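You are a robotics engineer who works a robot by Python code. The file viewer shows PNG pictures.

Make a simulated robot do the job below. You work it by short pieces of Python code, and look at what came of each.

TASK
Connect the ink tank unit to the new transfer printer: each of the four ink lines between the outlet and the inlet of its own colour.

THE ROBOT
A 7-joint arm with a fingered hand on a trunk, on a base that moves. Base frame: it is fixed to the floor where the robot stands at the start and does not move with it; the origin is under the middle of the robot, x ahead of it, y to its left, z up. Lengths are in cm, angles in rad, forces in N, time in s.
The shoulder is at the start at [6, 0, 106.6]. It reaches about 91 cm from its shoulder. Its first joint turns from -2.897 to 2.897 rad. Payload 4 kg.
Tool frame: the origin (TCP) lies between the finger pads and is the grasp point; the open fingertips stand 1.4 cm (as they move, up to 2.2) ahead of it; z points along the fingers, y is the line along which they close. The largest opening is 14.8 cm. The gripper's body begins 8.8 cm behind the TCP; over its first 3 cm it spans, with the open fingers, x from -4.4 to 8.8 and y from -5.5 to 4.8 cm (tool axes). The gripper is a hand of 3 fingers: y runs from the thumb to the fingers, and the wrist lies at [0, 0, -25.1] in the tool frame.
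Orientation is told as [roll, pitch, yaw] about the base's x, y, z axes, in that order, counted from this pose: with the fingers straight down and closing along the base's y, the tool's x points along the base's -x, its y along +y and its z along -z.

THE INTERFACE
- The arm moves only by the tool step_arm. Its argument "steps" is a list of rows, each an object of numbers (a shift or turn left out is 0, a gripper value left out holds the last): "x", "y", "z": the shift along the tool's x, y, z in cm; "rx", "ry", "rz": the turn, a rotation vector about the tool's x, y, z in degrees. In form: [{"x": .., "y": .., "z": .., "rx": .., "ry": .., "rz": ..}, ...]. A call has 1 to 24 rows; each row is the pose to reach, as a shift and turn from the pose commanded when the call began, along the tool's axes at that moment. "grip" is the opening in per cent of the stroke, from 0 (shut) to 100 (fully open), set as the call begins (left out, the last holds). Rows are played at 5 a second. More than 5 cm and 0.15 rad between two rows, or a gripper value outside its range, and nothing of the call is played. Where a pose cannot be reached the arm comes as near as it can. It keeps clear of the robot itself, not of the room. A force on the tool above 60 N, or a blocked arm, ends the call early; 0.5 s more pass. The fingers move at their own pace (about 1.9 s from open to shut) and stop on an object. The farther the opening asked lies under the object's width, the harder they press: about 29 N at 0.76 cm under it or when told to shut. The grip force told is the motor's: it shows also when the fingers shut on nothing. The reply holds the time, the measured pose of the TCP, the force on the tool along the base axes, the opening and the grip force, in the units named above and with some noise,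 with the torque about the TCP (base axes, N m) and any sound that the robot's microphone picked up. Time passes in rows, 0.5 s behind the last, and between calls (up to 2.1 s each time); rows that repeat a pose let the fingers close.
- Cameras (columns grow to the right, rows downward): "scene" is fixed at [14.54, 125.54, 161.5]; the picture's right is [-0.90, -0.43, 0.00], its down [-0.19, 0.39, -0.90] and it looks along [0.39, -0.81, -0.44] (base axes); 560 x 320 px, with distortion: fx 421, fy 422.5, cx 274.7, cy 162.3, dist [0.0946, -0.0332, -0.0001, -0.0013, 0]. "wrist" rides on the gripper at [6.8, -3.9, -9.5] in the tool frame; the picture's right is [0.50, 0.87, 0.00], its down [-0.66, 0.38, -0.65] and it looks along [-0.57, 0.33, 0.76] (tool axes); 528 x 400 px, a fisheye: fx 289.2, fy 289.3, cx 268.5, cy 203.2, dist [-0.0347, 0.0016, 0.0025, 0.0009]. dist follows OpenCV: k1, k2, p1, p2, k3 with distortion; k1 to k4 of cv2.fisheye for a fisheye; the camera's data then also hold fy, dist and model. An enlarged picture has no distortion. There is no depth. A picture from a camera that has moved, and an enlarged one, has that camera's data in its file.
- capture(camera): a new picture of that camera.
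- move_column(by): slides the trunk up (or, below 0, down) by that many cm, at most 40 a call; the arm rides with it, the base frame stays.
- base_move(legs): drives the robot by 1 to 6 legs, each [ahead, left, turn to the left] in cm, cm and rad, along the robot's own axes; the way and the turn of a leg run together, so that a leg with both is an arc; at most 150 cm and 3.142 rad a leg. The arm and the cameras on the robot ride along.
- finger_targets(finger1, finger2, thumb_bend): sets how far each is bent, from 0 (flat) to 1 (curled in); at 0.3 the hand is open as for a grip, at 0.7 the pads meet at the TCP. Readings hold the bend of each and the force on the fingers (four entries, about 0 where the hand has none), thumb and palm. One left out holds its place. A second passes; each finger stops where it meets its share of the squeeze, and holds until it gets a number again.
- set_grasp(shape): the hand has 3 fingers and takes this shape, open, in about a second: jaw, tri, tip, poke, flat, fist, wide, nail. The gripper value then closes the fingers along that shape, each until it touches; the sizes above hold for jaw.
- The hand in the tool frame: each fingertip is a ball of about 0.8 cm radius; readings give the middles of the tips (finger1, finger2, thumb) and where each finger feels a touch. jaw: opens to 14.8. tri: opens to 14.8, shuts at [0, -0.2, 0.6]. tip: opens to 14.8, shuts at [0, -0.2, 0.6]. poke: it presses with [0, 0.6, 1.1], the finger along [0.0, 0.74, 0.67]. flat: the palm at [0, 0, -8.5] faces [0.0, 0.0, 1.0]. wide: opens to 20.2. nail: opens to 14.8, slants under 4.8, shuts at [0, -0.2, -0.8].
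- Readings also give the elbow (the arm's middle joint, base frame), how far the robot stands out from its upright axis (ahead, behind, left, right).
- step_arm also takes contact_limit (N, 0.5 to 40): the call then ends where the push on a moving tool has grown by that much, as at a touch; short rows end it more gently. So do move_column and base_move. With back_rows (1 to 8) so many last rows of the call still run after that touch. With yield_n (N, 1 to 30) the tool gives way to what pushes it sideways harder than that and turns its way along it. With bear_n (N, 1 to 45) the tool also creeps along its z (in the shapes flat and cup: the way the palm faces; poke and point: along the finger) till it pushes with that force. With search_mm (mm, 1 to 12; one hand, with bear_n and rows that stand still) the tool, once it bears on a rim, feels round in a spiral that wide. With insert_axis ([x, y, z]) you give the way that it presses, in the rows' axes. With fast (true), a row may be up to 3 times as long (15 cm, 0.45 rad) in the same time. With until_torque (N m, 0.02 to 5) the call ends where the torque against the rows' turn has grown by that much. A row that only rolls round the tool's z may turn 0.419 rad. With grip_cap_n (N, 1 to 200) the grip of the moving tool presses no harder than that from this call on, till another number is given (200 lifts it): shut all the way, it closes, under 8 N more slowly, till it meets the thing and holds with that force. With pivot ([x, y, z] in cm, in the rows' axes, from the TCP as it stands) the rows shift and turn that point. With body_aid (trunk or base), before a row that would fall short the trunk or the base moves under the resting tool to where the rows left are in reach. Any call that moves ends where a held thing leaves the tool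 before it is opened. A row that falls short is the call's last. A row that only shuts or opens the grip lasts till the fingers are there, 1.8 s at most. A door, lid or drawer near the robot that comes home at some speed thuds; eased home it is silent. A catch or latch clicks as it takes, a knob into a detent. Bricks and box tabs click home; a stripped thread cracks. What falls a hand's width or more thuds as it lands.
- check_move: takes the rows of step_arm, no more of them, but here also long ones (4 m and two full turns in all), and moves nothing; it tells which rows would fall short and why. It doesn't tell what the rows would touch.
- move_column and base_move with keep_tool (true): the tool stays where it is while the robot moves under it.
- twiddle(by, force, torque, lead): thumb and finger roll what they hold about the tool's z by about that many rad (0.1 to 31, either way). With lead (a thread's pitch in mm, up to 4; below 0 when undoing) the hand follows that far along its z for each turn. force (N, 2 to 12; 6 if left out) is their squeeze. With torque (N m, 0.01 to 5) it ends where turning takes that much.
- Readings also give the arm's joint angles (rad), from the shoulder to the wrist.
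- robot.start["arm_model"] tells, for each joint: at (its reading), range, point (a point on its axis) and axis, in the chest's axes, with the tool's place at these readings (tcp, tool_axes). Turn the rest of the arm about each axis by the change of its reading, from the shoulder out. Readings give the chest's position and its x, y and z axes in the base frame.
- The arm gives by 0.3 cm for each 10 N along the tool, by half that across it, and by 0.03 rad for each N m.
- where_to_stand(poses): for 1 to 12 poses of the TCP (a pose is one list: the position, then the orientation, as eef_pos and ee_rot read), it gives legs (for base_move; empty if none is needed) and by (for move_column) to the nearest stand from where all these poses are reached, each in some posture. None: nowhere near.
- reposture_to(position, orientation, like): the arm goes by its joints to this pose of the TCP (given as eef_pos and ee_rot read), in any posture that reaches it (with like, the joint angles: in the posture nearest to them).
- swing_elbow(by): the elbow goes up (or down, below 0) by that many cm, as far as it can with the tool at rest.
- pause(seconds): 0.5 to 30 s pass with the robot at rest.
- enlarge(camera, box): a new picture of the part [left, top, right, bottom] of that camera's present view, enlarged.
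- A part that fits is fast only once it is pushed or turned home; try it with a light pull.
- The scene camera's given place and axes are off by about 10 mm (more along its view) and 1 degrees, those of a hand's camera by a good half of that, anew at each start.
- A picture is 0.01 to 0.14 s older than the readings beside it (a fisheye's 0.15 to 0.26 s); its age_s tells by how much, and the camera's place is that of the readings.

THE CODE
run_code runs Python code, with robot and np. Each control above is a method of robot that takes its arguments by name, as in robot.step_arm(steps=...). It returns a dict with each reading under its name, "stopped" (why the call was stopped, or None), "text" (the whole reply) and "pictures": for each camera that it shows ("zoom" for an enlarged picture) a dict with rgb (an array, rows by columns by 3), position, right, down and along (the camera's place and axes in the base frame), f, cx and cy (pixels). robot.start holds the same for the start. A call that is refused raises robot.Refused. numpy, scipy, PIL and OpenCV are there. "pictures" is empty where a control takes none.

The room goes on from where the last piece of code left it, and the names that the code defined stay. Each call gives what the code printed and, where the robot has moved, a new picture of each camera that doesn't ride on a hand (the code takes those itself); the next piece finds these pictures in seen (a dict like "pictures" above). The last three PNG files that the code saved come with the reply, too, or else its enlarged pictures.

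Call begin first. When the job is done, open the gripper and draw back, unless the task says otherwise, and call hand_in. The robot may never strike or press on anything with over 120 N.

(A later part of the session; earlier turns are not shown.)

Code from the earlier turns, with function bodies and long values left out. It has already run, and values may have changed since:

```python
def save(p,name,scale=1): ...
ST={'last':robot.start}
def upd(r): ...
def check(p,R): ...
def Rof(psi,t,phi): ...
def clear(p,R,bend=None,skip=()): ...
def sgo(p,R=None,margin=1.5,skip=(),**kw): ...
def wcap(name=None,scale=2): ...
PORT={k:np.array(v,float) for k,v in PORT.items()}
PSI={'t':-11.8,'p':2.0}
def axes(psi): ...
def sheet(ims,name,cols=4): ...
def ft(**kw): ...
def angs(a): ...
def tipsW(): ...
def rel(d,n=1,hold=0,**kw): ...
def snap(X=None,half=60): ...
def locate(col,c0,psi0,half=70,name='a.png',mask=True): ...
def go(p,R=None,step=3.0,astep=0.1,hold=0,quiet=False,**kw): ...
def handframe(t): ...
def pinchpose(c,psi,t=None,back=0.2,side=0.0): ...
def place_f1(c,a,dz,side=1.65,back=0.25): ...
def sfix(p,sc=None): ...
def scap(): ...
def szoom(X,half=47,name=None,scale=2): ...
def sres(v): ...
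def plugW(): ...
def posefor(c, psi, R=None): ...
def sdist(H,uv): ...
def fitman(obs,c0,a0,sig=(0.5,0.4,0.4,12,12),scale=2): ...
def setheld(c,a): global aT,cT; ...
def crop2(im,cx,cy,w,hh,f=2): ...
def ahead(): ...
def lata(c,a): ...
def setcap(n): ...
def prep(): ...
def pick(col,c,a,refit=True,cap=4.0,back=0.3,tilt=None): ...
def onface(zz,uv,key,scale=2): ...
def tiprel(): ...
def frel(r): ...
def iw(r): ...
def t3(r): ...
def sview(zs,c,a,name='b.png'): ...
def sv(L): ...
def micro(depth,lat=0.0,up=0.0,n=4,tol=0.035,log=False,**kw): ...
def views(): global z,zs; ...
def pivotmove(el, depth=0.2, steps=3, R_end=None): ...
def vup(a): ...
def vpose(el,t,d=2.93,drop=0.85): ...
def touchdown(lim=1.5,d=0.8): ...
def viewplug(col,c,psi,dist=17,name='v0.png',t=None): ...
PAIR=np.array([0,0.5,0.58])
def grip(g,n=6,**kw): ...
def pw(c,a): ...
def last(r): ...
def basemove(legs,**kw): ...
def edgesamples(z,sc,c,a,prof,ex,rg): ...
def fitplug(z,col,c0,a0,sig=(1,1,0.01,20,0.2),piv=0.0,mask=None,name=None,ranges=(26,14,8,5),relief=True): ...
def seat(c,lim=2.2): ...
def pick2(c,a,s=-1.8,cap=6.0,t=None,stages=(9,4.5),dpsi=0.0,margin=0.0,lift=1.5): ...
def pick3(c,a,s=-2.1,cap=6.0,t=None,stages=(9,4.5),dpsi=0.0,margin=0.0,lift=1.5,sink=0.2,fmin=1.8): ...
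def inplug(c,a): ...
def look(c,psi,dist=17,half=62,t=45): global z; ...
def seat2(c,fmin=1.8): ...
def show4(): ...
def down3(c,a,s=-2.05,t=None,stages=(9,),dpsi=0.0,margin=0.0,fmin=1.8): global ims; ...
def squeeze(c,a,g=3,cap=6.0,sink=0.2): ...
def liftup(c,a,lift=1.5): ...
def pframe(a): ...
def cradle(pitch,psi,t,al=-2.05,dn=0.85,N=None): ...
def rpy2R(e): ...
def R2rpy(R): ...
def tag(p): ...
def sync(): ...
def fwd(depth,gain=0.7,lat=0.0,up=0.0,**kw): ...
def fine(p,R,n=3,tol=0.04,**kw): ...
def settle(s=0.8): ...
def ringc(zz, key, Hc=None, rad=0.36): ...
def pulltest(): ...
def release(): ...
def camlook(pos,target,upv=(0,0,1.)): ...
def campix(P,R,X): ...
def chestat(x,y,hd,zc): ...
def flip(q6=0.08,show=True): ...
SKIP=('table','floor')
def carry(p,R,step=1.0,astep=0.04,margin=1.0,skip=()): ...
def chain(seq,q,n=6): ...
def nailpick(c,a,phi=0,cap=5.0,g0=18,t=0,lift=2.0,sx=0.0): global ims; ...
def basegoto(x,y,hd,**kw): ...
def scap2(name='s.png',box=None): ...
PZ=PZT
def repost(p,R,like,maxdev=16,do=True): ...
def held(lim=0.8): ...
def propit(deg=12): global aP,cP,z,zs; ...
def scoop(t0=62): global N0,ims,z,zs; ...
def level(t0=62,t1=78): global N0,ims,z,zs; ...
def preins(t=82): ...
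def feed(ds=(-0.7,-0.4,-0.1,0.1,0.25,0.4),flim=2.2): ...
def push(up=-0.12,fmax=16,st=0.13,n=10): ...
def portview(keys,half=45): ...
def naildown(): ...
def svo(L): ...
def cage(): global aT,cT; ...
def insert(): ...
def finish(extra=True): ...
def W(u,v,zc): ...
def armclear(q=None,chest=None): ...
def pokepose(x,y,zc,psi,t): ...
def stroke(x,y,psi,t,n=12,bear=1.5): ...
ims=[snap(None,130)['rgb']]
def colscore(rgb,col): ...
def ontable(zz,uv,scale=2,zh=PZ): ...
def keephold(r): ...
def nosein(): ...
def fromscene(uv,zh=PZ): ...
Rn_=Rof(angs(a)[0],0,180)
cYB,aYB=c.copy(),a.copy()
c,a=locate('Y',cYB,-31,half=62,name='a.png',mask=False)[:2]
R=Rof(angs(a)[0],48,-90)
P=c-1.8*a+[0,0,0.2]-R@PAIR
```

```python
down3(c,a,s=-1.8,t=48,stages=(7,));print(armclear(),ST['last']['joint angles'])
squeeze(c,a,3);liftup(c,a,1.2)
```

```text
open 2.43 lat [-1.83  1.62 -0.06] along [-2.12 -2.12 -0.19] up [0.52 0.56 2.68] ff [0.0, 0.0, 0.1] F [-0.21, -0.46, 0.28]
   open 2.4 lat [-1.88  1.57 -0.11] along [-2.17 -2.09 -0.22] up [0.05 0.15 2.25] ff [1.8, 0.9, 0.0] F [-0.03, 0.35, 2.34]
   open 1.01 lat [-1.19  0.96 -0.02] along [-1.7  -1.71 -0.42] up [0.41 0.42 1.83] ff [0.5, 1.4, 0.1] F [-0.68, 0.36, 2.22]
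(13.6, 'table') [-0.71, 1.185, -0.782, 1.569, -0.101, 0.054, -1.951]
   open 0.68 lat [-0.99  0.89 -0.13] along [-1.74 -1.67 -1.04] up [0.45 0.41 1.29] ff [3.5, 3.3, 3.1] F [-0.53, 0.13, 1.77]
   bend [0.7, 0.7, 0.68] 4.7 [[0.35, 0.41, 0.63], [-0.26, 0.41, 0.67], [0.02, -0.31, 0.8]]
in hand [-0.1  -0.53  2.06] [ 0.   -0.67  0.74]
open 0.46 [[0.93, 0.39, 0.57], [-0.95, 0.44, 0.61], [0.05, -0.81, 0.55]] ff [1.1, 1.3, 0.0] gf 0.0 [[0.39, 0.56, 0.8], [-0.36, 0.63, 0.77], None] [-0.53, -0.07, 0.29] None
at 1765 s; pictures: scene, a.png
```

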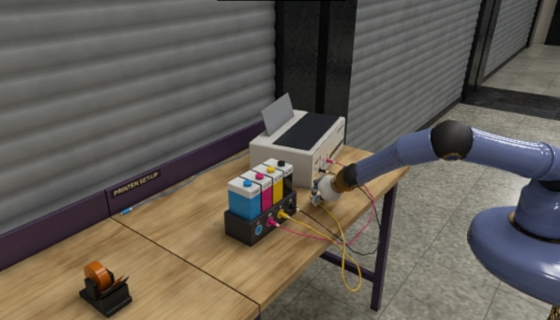

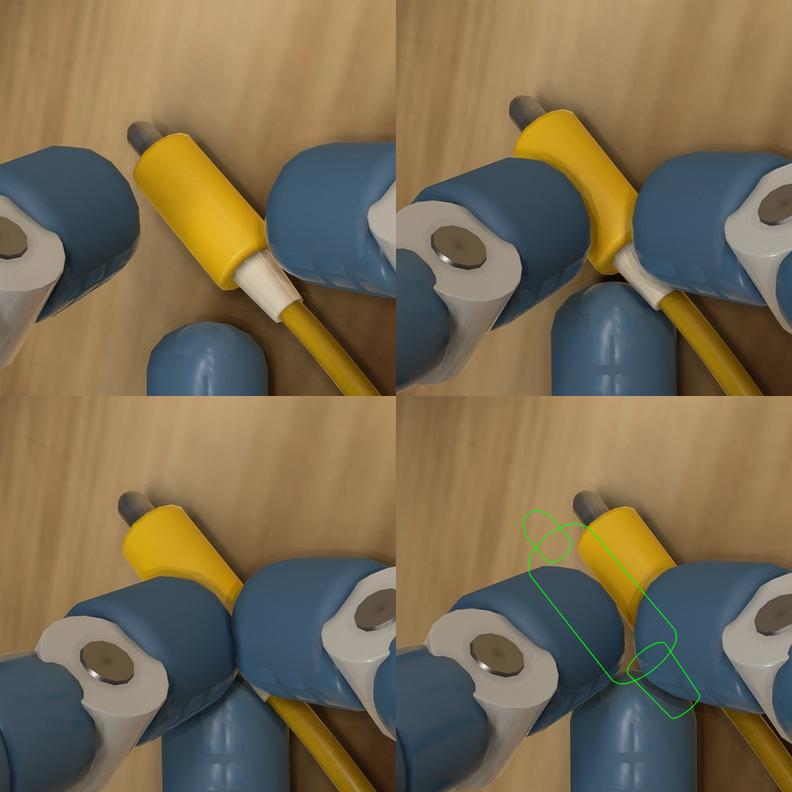

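```python
r=rel([0,0,-0.7],n=3,contact_limit=2.0);grip(16,5,grip_cap_n=200);rel([0,0,3],n=3)
look(c,angs(a)[0],t=48)
c,a=locate('Y',c,angs(a)[0],half=62,name='a.png',mask=False)[:2];print(c,angs(a))
print(PAIR)
```

```text
fit [60.24  2.44 82.7 ] [-36.96   0.01] dx [-0.18 -0.04  0.    6.01  0.01] n [99, 21] med 0.72
[60.24  2.44 82.7 ] [-36.96   0.01]
[0.   0.5  0.58]
at 1769 s; pictures: scene, v1.png, a.png
```

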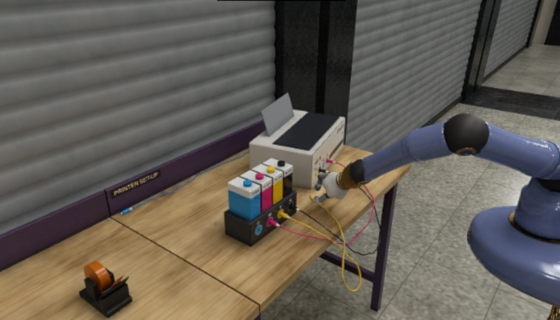

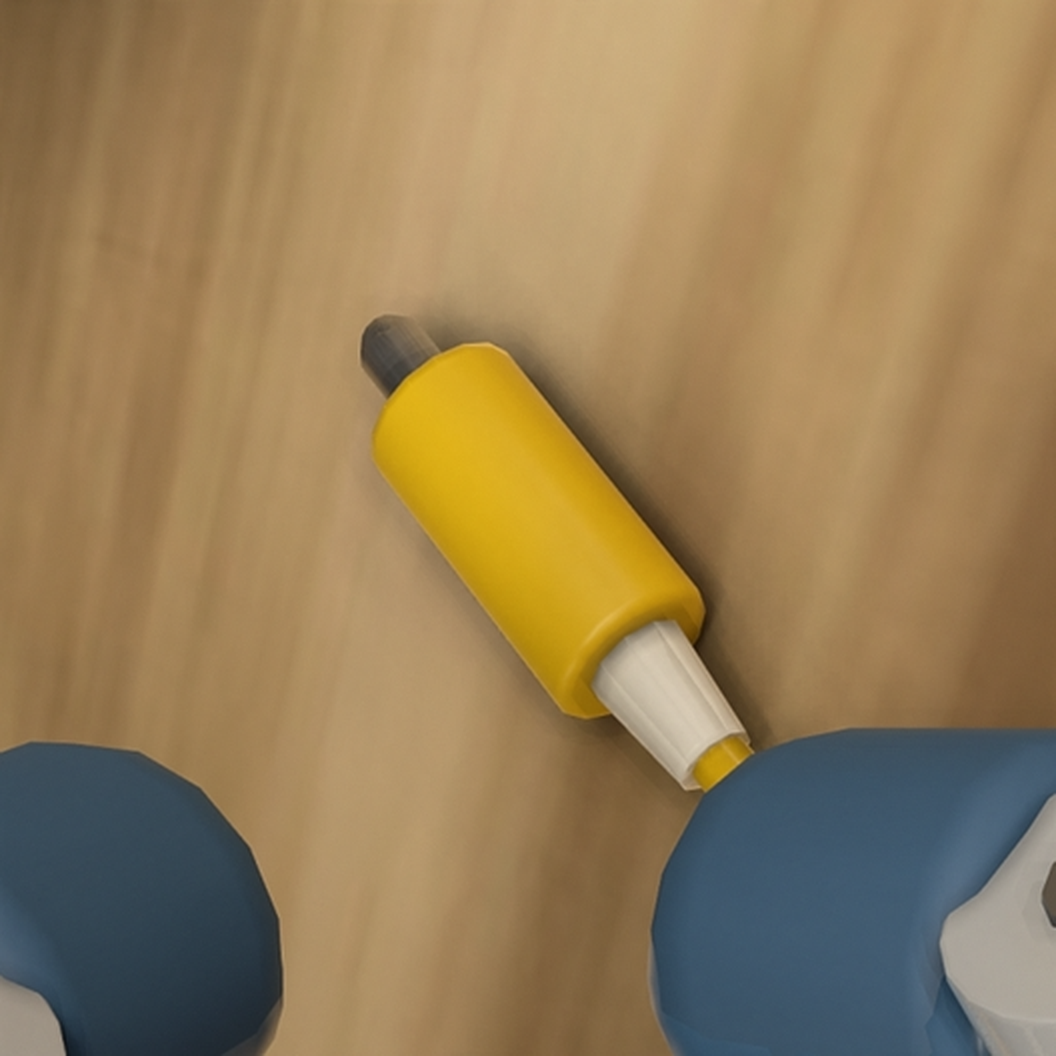

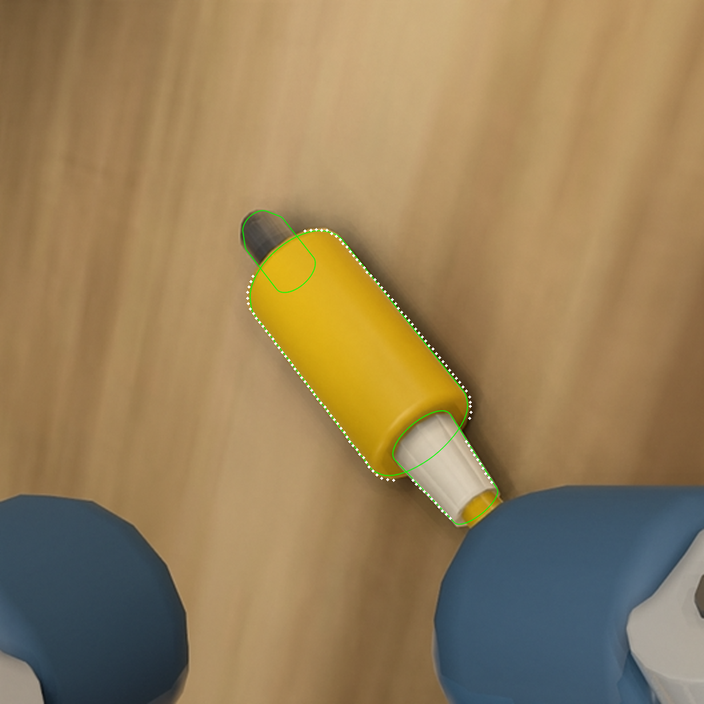

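```python
down3(c,a,s=-1.92,t=48,stages=(7,),fmin=2.8)
up=tipsW()[:2,2].mean()-c[2];print(up)
squeeze(c,a,3,sink=0.25);liftup(c,a,1.2)
```

```text
open 2.38 lat [-1.52  1.76  0.19] along [-2.15 -2.15 -0.08] up [0.47 0.54 2.73] ff [0.0, 0.0, 0.0] F [-0.11, -0.09, 0.07]
   open 2.37 lat [-1.54  1.98  0.21] along [-2.2  -2.2  -0.14] up [0.26 0.18 2.43] ff [2.9, 1.6, 0.0] F [-0.98, -0.03, 4.6]
   open 1.1 lat [-0.95  1.28  0.18] along [-2.14 -2.   -0.71] up [0.25 0.24 1.68] ff [2.0, 1.8, 0.0] F [-0.4, 0.86, 3.76]
0.24754373336813273
   open 0.85 lat [-0.71  1.12  0.1 ] along [-1.64 -1.61 -0.96] up [0.48 0.29 1.31] ff [2.6, 2.7, 2.2] F [-0.41, -0.31, 0.79]
   bend [0.7, 0.7, 0.68] 4.6 [[0.32, 0.22, 0.5], [-0.45, 0.39, 0.58], [0.16, -0.29, 0.71]]
in hand [ 0.14 -0.47  2.02] [-0.   -0.67  0.74]
open 0.59 [[0.83, 0.35, 0.48], [-0.91, 0.34, 0.49], [0.05, -0.76, 0.43]] ff [4.0, 3.5, 0.0] gf 5.6 [[0.35, 0.19, 0.61], [-0.34, 0.24, 0.55], None] [-0.27, 0.41, 0.08] None
at 1792 s; pictures: scene, a.png
```

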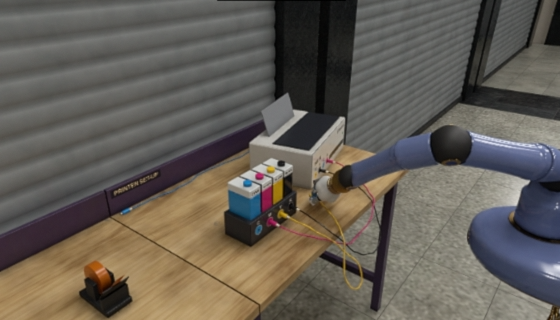

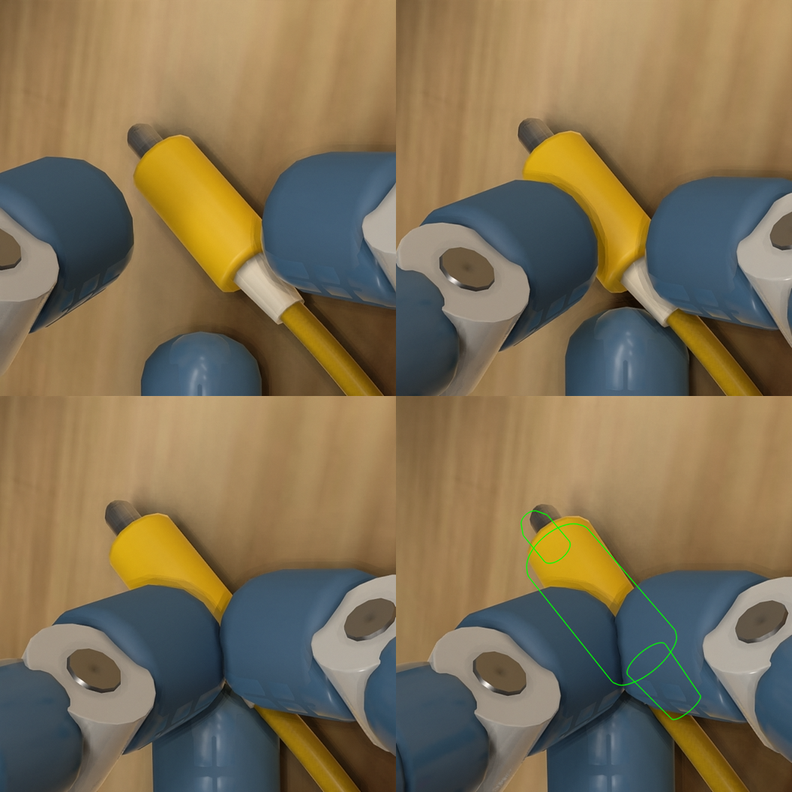

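```python
def carry(p,R,step=1.0,astep=0.04,margin=1.0,skip=()):
    for i in range(4):
        r=sgo(p,R,step=step,astep=astep,margin=margin,skip=skip,quiet=True)
        if not (r['stopped'] and 'left the tool' in r['stopped'] and held()):break
        keephold(r)
    assert held(),'lost';assert not r['short'] ,'short'
    return r
cT=np.array([0.02,-0.65,2.40]);aT=np.array([0.02,-0.57,0.82]);aT/=np.linalg.norm(aT)
KEY='pY';H=PORT[KEY].copy();n_,l_,u_=axes(PSI['p'])
Pn,Rn=posefor(H-n_*(2.23+1.6),PSI['p']);print(check(Pn,Rn)[:60],clear(Pn,Rn))
carry(*posefor([59,-3,84.3],-18),step=0.6,skip=('table',))
r=keephold(go(Pn,Rn,step=0.5,astep=0.03,hold=3,quiet=True,contact_limit=3.0));t3(settle(0.6));views();print(plugW(),angs(plugW()[1]),r['joint angles'])
```

```text
every row is in reach
fingertips at the last pose, as now be (3.95, 'table', 11)
t 1794.9 pos [56.81, -2.07, 84.95] rot [-0.955, -0.006, 1.252] F [-0.1, -0.3, -0.3] open 0.34 gf 0.0 stop stopped in row 11: the held thing left the tool; the commanded pose is now the measured one
  held? [0.1, 0.0, 0.0] None [56.8 -2.1 85. ] [-0.69  1.2  -0.89  1.84 -0.23 -0.49 -1.97]
  held? [0.1, 0.0, 0.0] None [56.8 -2.1 85. ] [-0.69  1.2  -0.89  1.84 -0.23 -0.49 -1.97]
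Traceback (most recent call last):
  File "code231", line 11, in <module>
    carry(*posefor([59,-3,84.3],-18),step=0.6,skip=('table',))
    ~~~~~^^^^^^^^^^^^^^^^^^^^^^^^^^^^^^^^^^^^^^^^^^^^^^^^^^^^^
  File "code231", line 6, in carry
    assert held(),'lost';assert not r['short'] ,'short'
           ~~~~^^
AssertionError: lost
at 1795 s; pictures: scene
```

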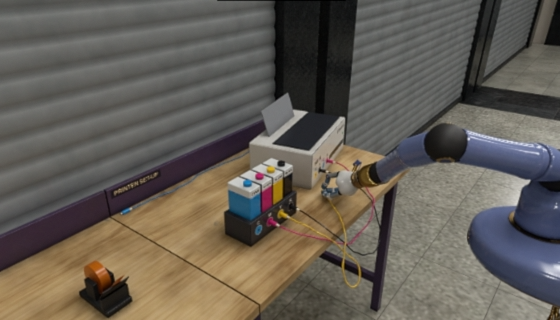

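```python
grip(16,4,grip_cap_n=200);rel([0,0,3],n=3)
c0=np.array([58.8,-2,PZ]);look(c0,-28,t=48,half=80)
c,a=locate('Y',c0,-28,half=75,name='a.png',mask=False)[:2];print(c,angs(a))
```

```text
fit [58.16 -2.98 82.7 ] [-51.08   0.  ] dx [-0.15 -0.02  0.    7.61  0.  ] n [86, 20] med 0.25
[58.16 -2.98 82.7 ] [-51.08   0.  ]
at 1799 s; pictures: scene, v1.png, a.png
```

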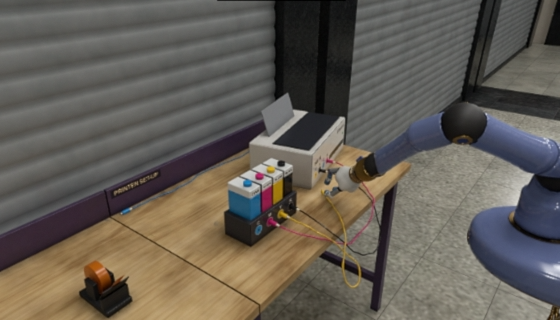

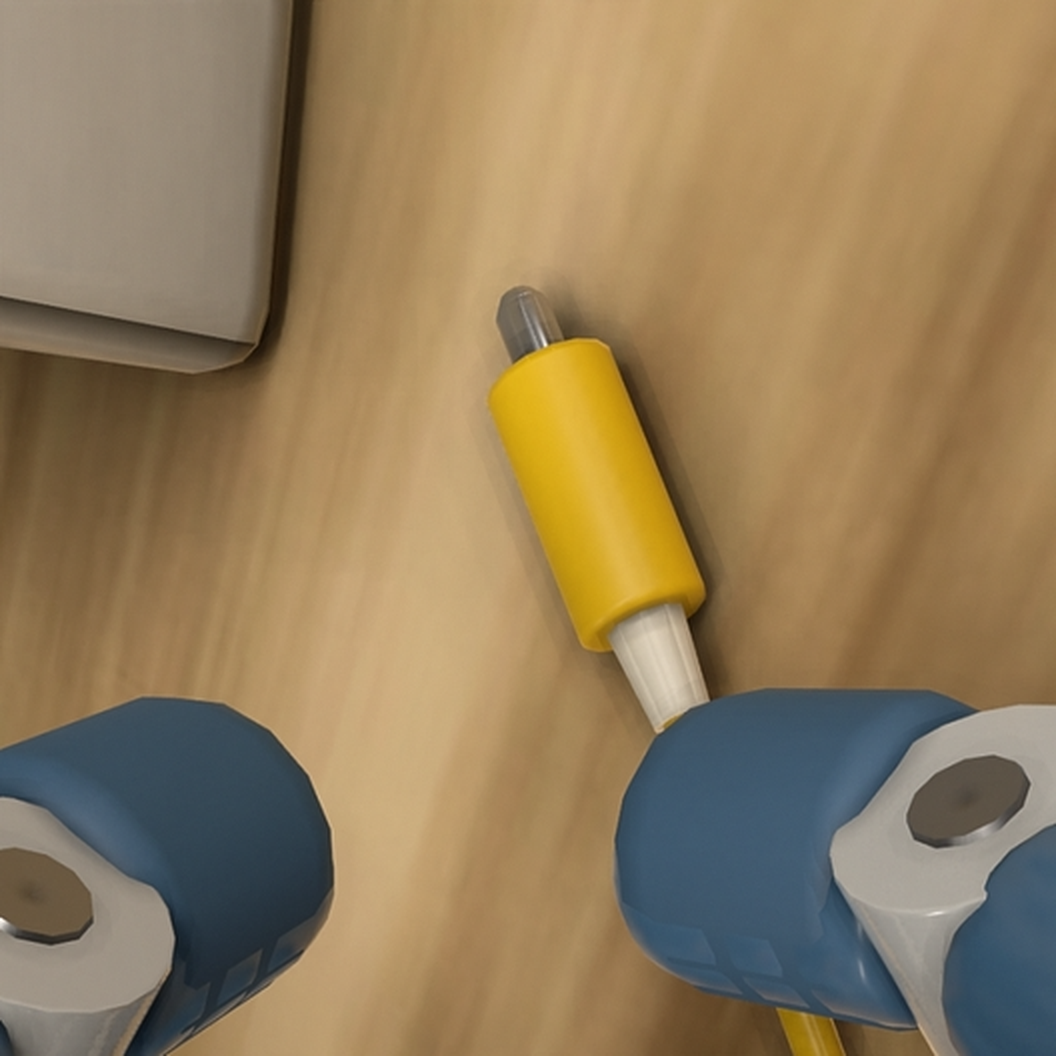

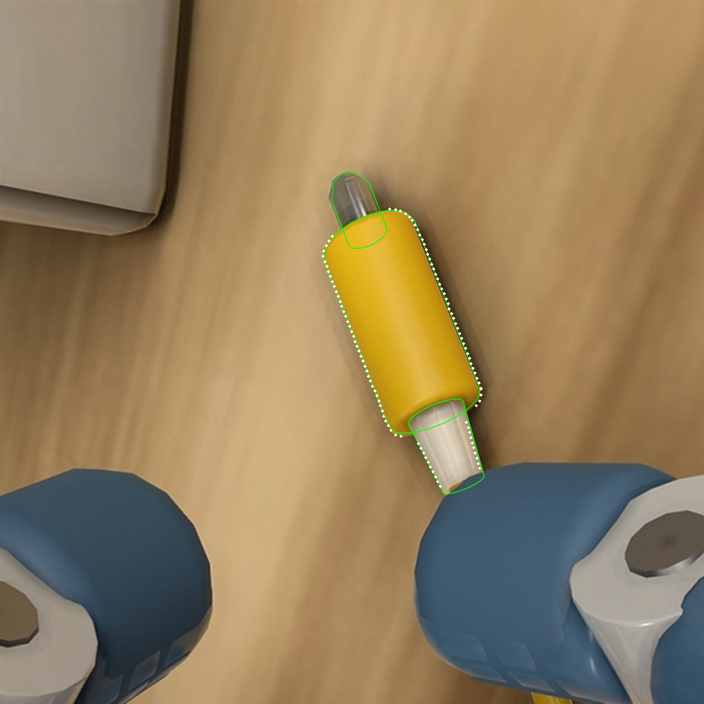

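```python
cYB,aYB=c.copy(),a.copy()
r=sgo([50,0,99],Rof(-30,30,-120),quiet=True,skip=('table',))
r=sgo([50,-2,99],Rof(-40,0,-180),quiet=True,skip=('table',));print(r['joint angles'])
r=upd(robot.set_grasp(shape='nail'));grip(18)
r=basegoto(-6,0,0)
R=Rof(angs(a)[0],0,180);print(clear(c,R,skip=SKIP),check(c,R)[:60])
r=sgo(c+[0,0,6]-a*0.5,R,quiet=True,skip=('table',));settle(0.6);print(r['joint angles'],armclear())
c,a=locate('Y',c,angs(a)[0],half=62,name='a.png',mask=True)[:2];print(c,angs(a))
```

```text
[-0.15, 0.801, -0.457, 1.166, 0.337, 1.248, -1.157]
base [-5.95, 0.03, 0.0] [-5.99, 0.41, 110.24] None [57.06, -5.12, 99.27]
(0.03, 'printer', 14) every row is in reach
fingertips at the last pose, as now be
Traceback (most recent call last):
  File "code233", line 7, in <module>
    r=sgo(c+[0,0,6]-a*0.5,R,quiet=True,skip=('table',));settle(0.6);print(r['joint angles'],armclear())
  File "code11", line 35, in sgo
    if c[0]<margin: raise RuntimeError('clearance %s'%(c,))
                    ^^^^^^^^^^^^^^^^^^^^^^^^^^^^^^^^^^^^^^^
RuntimeError: clearance (0.33, 'printer', 14)
at 1810 s; pictures: scene
```

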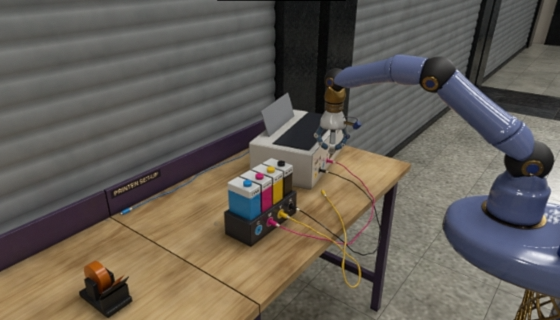

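```python
zs=szoom(np.array([48,5,76]),110,'b.png')
p=wcap();save(p,'v1.png',2)
```

```text
at 1810 s; pictures: b.png, v1.png
```

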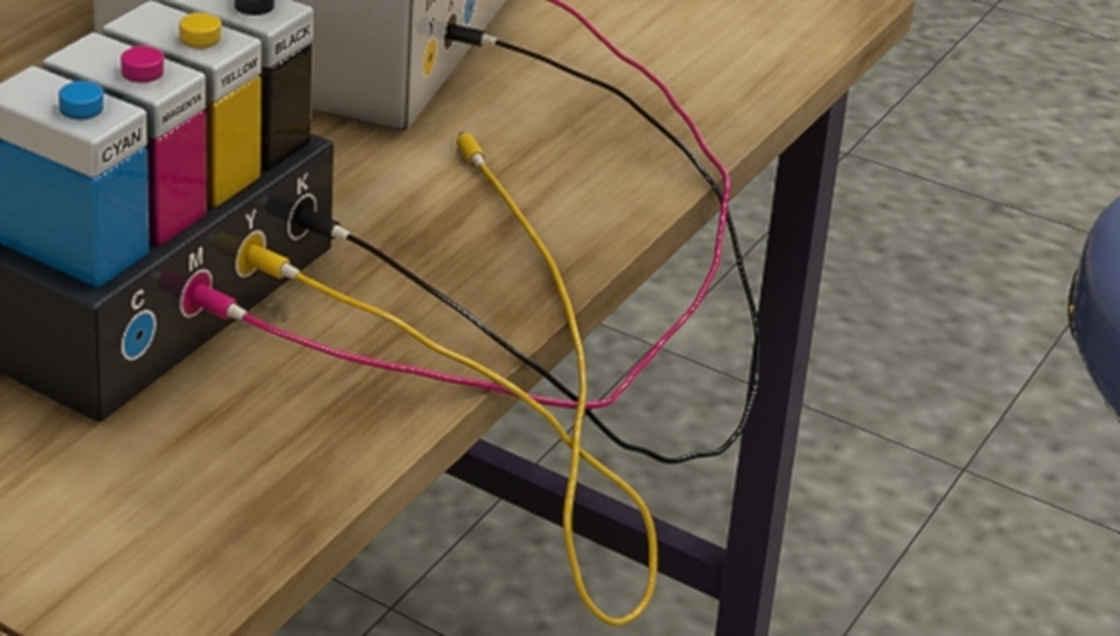

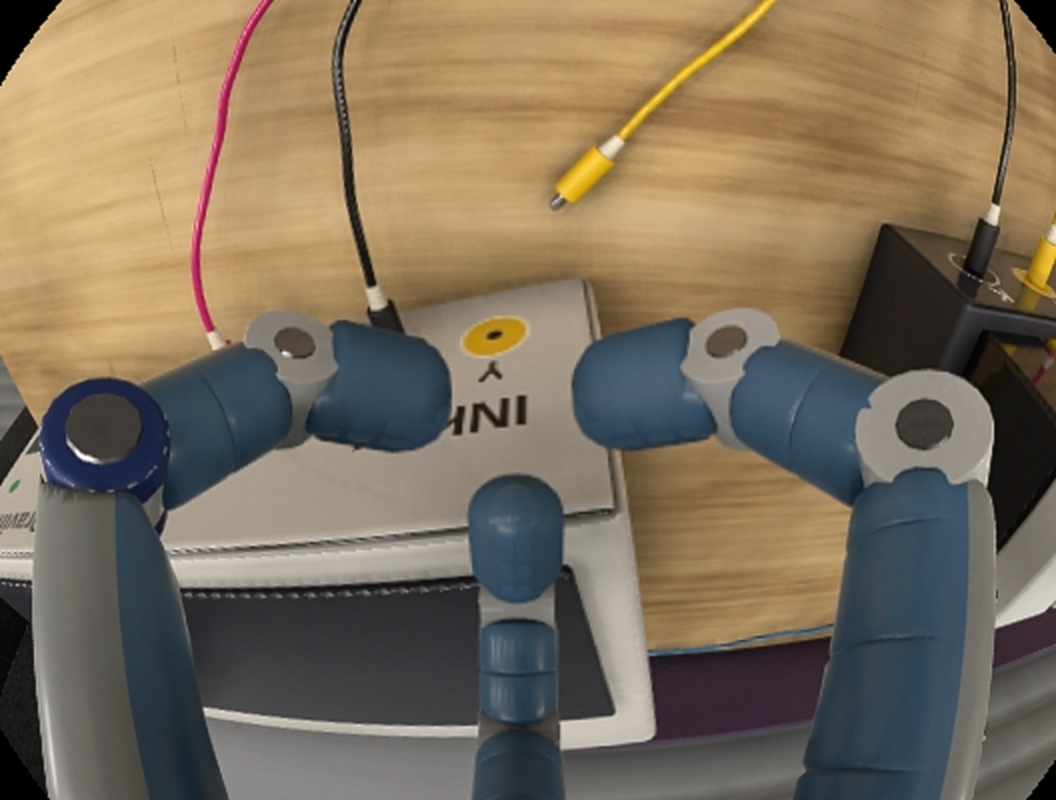

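```python
r=sgo([50,0,103],quiet=True)
r=upd(robot.set_grasp(shape='tip'));grip(16)
r=basegoto(-12,6,0)
repost([45,5,104],Rof(-40,50,-90),[-0.6,0.6,-0.7,2.1,-0.3,-0.3,-2.1],maxdev=19)
look(cYB,-51,t=48);print(ST['last']['joint angles'],ST['last']['chest position'],armclear())
c,a=locate('Y',cYB,-51,half=62,name='a.png',mask=False)[:2];print(c,angs(a))
R=Rof(angs(a)[0],48,-90);P=c-1.9*a+[0,0,0.2]-R@PAIR
print(clear(P,R,skip=SKIP),check(P,R)[:60])
```

```text
base [-12.29, 6.08, 0.001] [-12.11, 6.29, 110.26] None [44.02, 6.22, 102.98]
q [-0.33  0.53 -0.48  1.5   0.25  1.17 -1.06] -> [-1.28  0.66 -1.25  2.1  -0.29  0.26 -1.89] 0.0 dev 4.5 clear (15.15, 'bottles', 14)
[-1.271, 0.635, -1.229, 2.094, -0.386, 0.271, -1.803] None
[-0.757, 1.127, -0.864, 1.618, -0.141, 0.305, -1.714] [-12.08, 6.07, 110.3] (15.0, 'bottles')
fit [58.13 -3.03 82.7 ] [-51.06   0.01] dx [-0.24 -0.02  0.    5.93  0.01] n [98, 14] med 0.68
[58.13 -3.03 82.7 ] [-51.06   0.01]
(5.05, 'printer', 17) every row is in reach
fingertips at the last pose, as now be
at 1822 s; pictures: scene, v1.png, a.png
```

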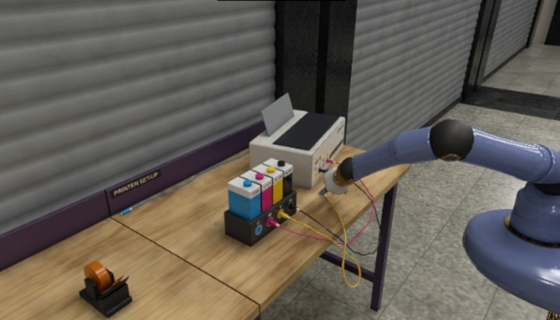

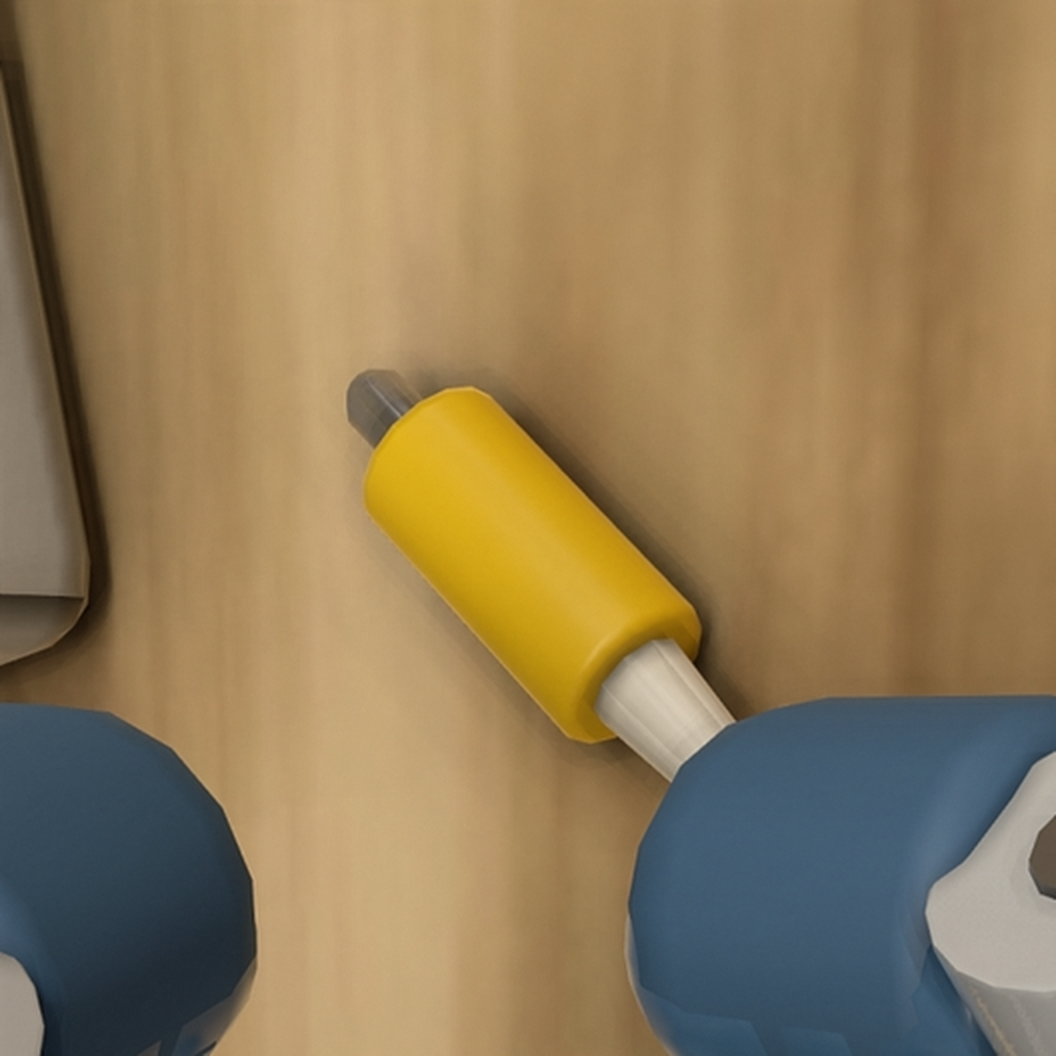

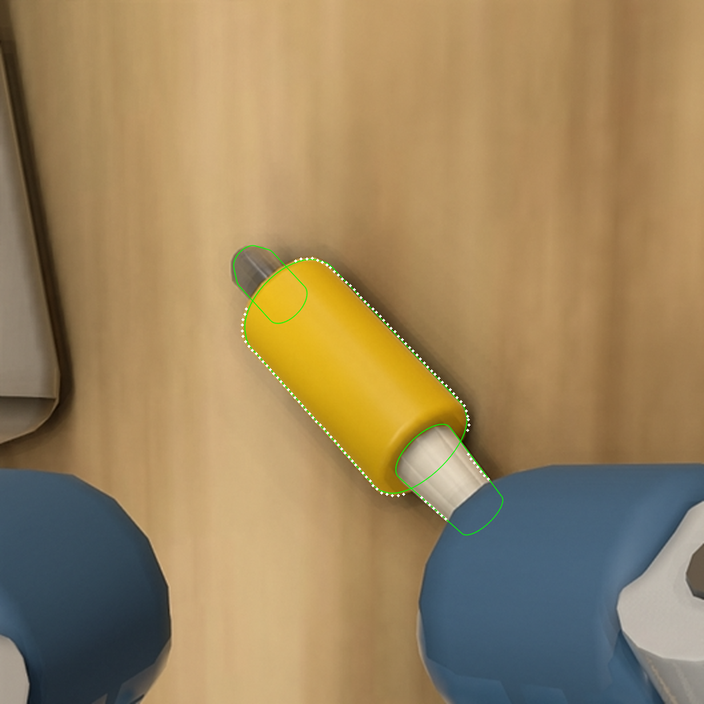

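```python
down3(c,a,s=-1.85,t=48,stages=(7,),fmin=2.8);print(ST['last']['bend'])
setcap(7)
r=ft(finger1=0.685,finger2=0.685,thumb_bend=0.655);r=settle(0.5);pw(c,a);t3(r)
seat2(c,3.0);pw(c,a)
r=ft(finger1=0.73,finger2=0.73);r=settle(0.6);pw(c,a);t3(r);ims.append(snap(c,70)['rgb'])
liftup(c,a,1.2)
```

```text
open 2.4 lat [-1.61  1.76  0.  ] along [-2.09 -2.   -0.05] up [0.58 0.5  2.74] ff [0.0, 0.0, 0.0] F [0.25, 0.15, -0.07]
   open 2.24 lat [-1.64  1.8  -0.01] along [-1.98 -2.07 -0.17] up [0.28 0.3  2.36] ff [1.2, 1.6, 0.0] F [0.51, 0.1, 2.95]
   open 0.91 lat [-1.    1.2   0.12] along [-2.2  -2.03 -0.85] up [0.24 0.27 1.66] ff [2.1, 2.7, 0.1] F [-0.35, 0.28, 4.8]
[0.67, 0.67, 0.67]
   open 0.95 lat [-0.95  1.1   0.1 ] along [-1.92 -1.93 -0.43] up [0.32 0.28 1.95] ff [1.4, 1.6, 0.0] F [0.21, -0.18, 1.6]
open 0.95 [[1.05, 0.5, 0.57], [-1.0, 0.54, 0.59], [0.0, -1.7, 0.58]] ff [1.4, 1.6, 0.0] gf 1.9 [[0.72, 0.78, 1.0], [-0.54, 0.7, 1.05], None] [0.21, -0.18, 1.6] None
   open 1.04 lat [-1.04  0.91 -0.  ] along [-1.96 -1.98 -0.32] up [0.25 0.36 2.03] ff [2.5, 2.4, 0.0] F [0.38, -0.52, 4.0]
   open 0.89 lat [-0.74  1.12  0.11] along [-2.05 -2.05 -0.4 ] up [0.37 0.37 1.96] ff [2.6, 2.2, 0.1] F [0.04, 0.27, 0.13]
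open 0.89 [[0.84, 0.47, 0.48], [-1.02, 0.47, 0.48], [-0.01, -1.82, 0.63]] ff [2.6, 2.2, 0.1] gf 2.5 [[0.45, 0.64, 0.78], [-0.36, 0.65, 0.72], None] [0.04, 0.27, 0.13] None
in hand [ 0.1  -0.64  2.25] [ 0.   -0.67  0.74]
open 0.92 [[0.84, 0.47, 0.48], [-1.02, 0.47, 0.48], [-0.01, -1.82, 0.63]] ff [2.2, 2.2, 0.1] gf 2.2 [[0.32, 0.56, 0.66], [-0.37, 0.58, 0.69], None] [0.24, -0.31, -0.6] None
at 1844 s; pictures: scene, a.png
```

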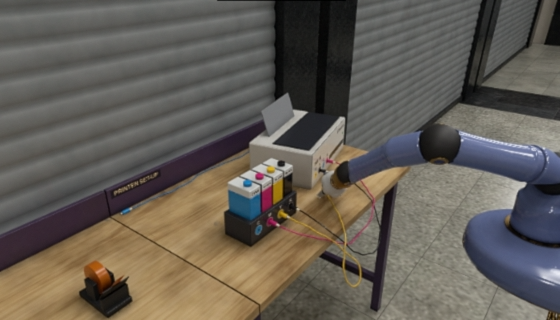

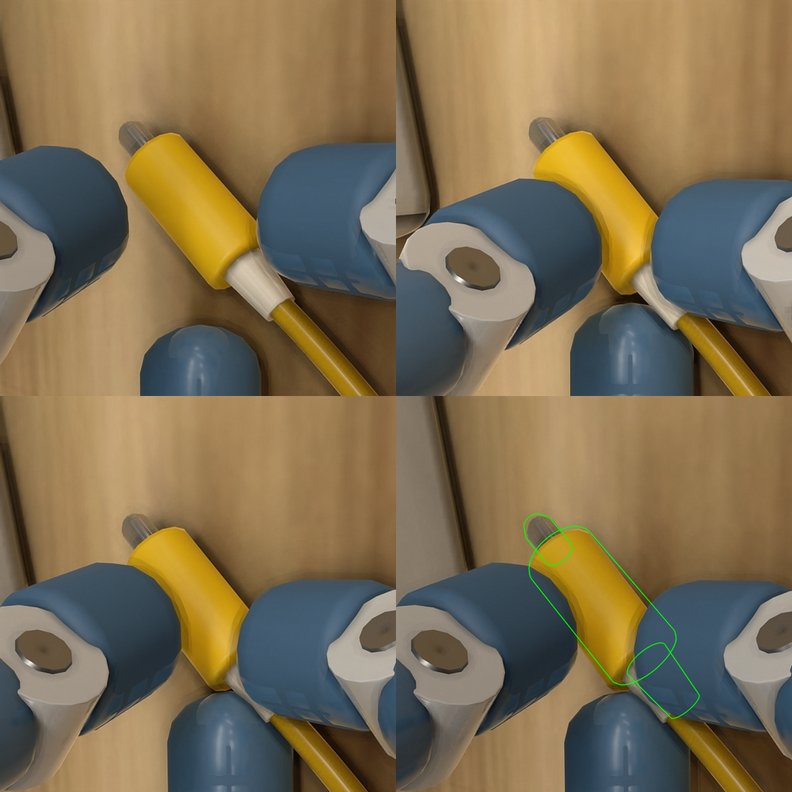

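```python
ims=[]
for i in range(3):
    r=settle(2.0);t3(r);ims.append(snap(plugW()[0],60)['rgb'])
sheet(ims,'a.png',3);views()
```

```text
open 0.92 [[0.84, 0.47, 0.48], [-1.02, 0.47, 0.48], [-0.01, -1.82, 0.63]] ff [2.2, 2.1, 0.0] gf 1.8 [[0.35, 0.57, 0.67], [-0.4, 0.6, 0.73], None] [-0.14, 0.29, -0.15] None
open 0.92 [[0.84, 0.47, 0.48], [-1.02, 0.47, 0.48], [-0.01, -1.82, 0.63]] ff [2.3, 2.2, 0.0] gf 2.3 [[0.27, 0.58, 0.78], [-0.42, 0.63, 0.7], None] [-0.12, -0.15, -0.12] None
open 0.92 [[0.84, 0.47, 0.48], [-1.02, 0.47, 0.48], [-0.01, -1.82, 0.63]] ff [2.2, 2.3, 0.0] gf 2.5 [[0.29, 0.57, 0.74], [-0.41, 0.58, 0.71], None] [-0.1, -0.02, -0.12] None
at 1850 s; pictures: scene, a.png, v0.png, b.png
```

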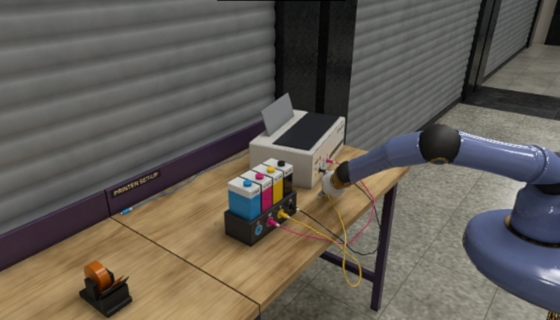

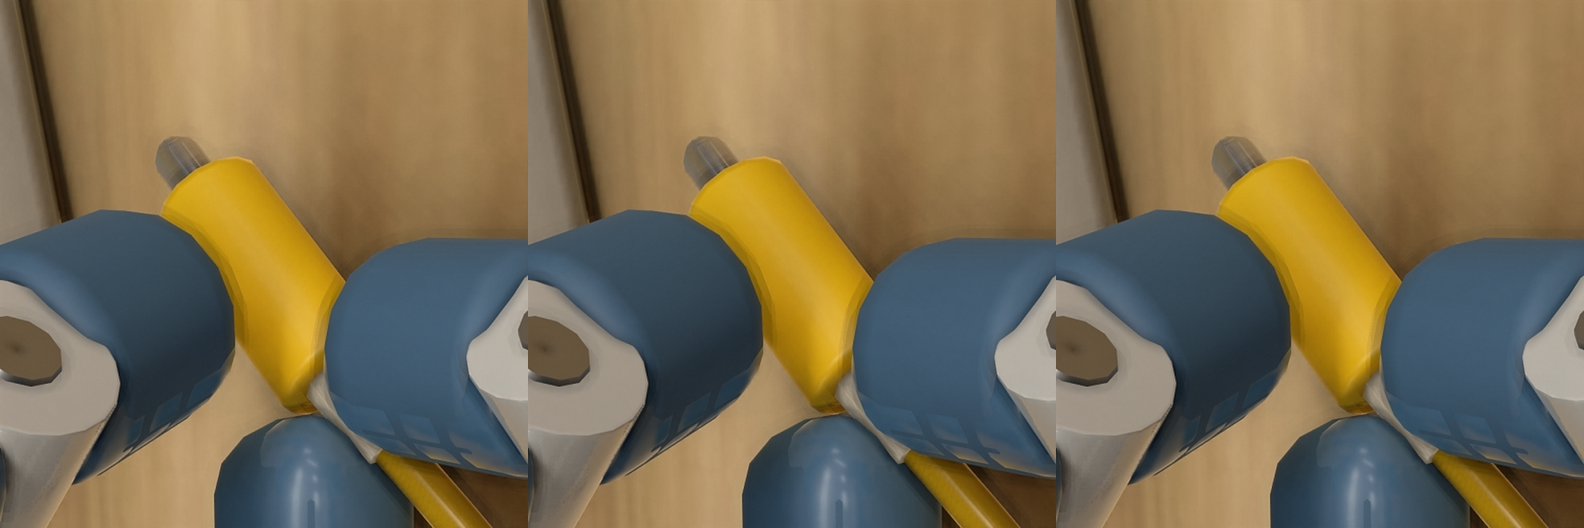

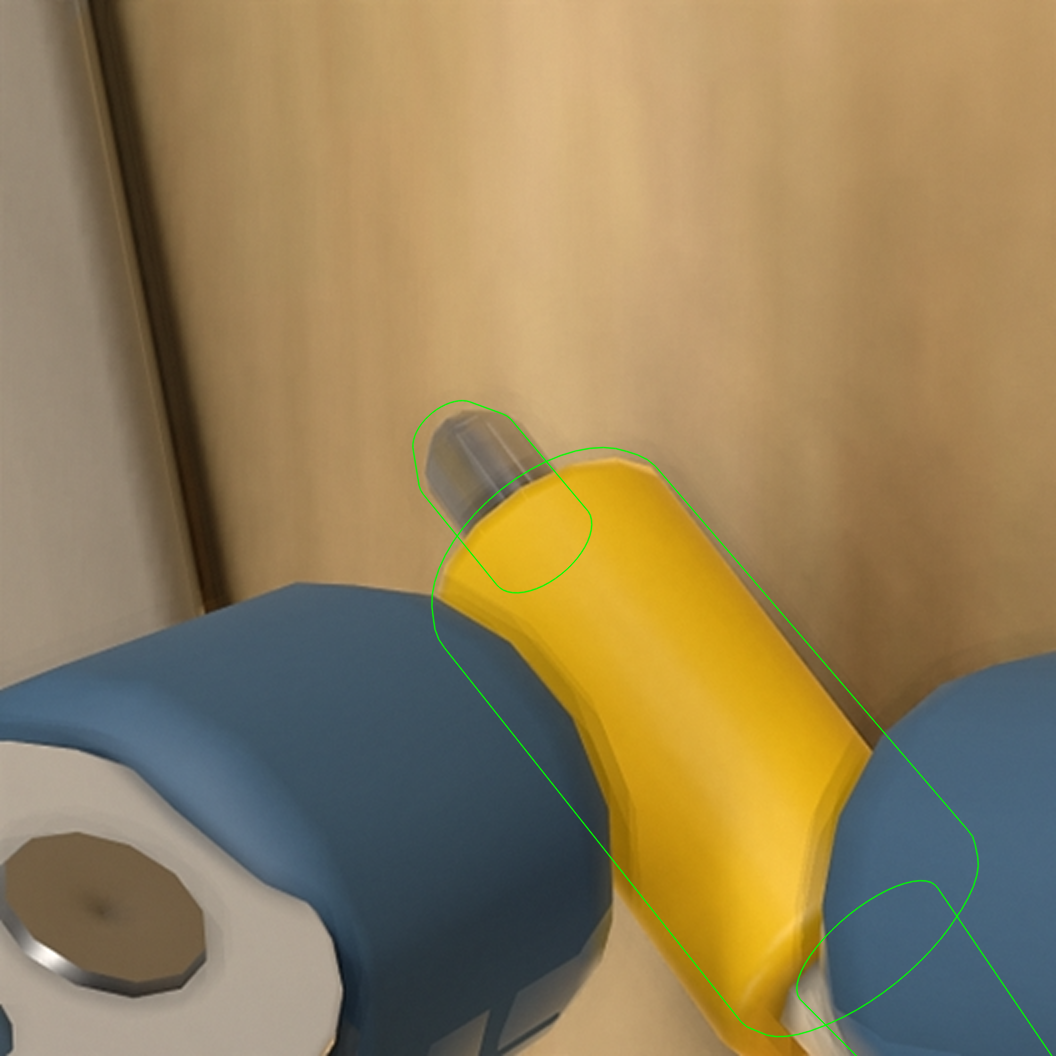

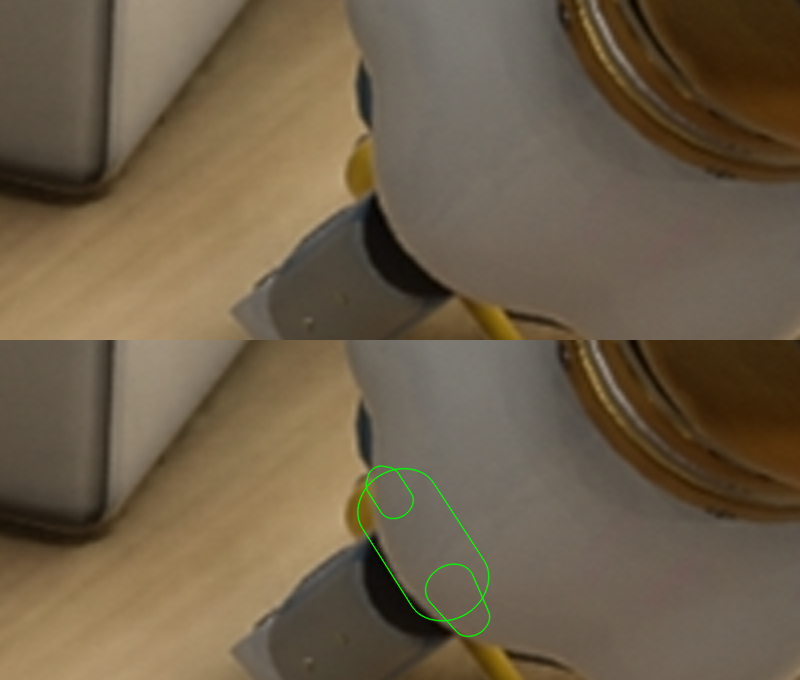

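```python
ims=[]
for cc,ps in (([56.5,-5,84.0],-34),([55.5,-8,84.6],-16),([56.5,-8.5,85.2],2)):
    r=sgo(*posefor(cc,ps),step=0.5,astep=0.03,skip=('table',),quiet=True);r=settle(0.5);t3(r);ims.append(snap(plugW()[0],60)['rgb'])
    if min(r['finger forces'][:2])<1:break
sheet(ims,'a.png',3);views()
```

```text
open 0.93 [[0.84, 0.47, 0.48], [-1.02, 0.47, 0.48], [-0.01, -1.82, 0.63]] ff [2.2, 2.2, 0.0] gf 2.3 [[0.28, 0.61, 0.71], [-0.48, 0.58, 0.69], None] [0.39, 0.28, -0.31] None
open 0.94 [[0.84, 0.47, 0.48], [-1.02, 0.47, 0.48], [-0.01, -1.82, 0.63]] ff [2.1, 2.3, 0.1] gf 2.0 [[0.22, 0.65, 0.78], [-0.39, 0.71, 0.69], None] [0.0, 0.12, -0.29] None
open 0.95 [[0.84, 0.47, 0.48], [-1.02, 0.47, 0.48], [-0.01, -1.82, 0.63]] ff [2.2, 2.5, 0.0] gf 2.2 [[0.29, 0.5, 0.82], [-0.49, 0.69, 0.79], None] [0.04, -0.1, -0.53] None
at 1859 s; pictures: scene, a.png, v0.png, b.png
```

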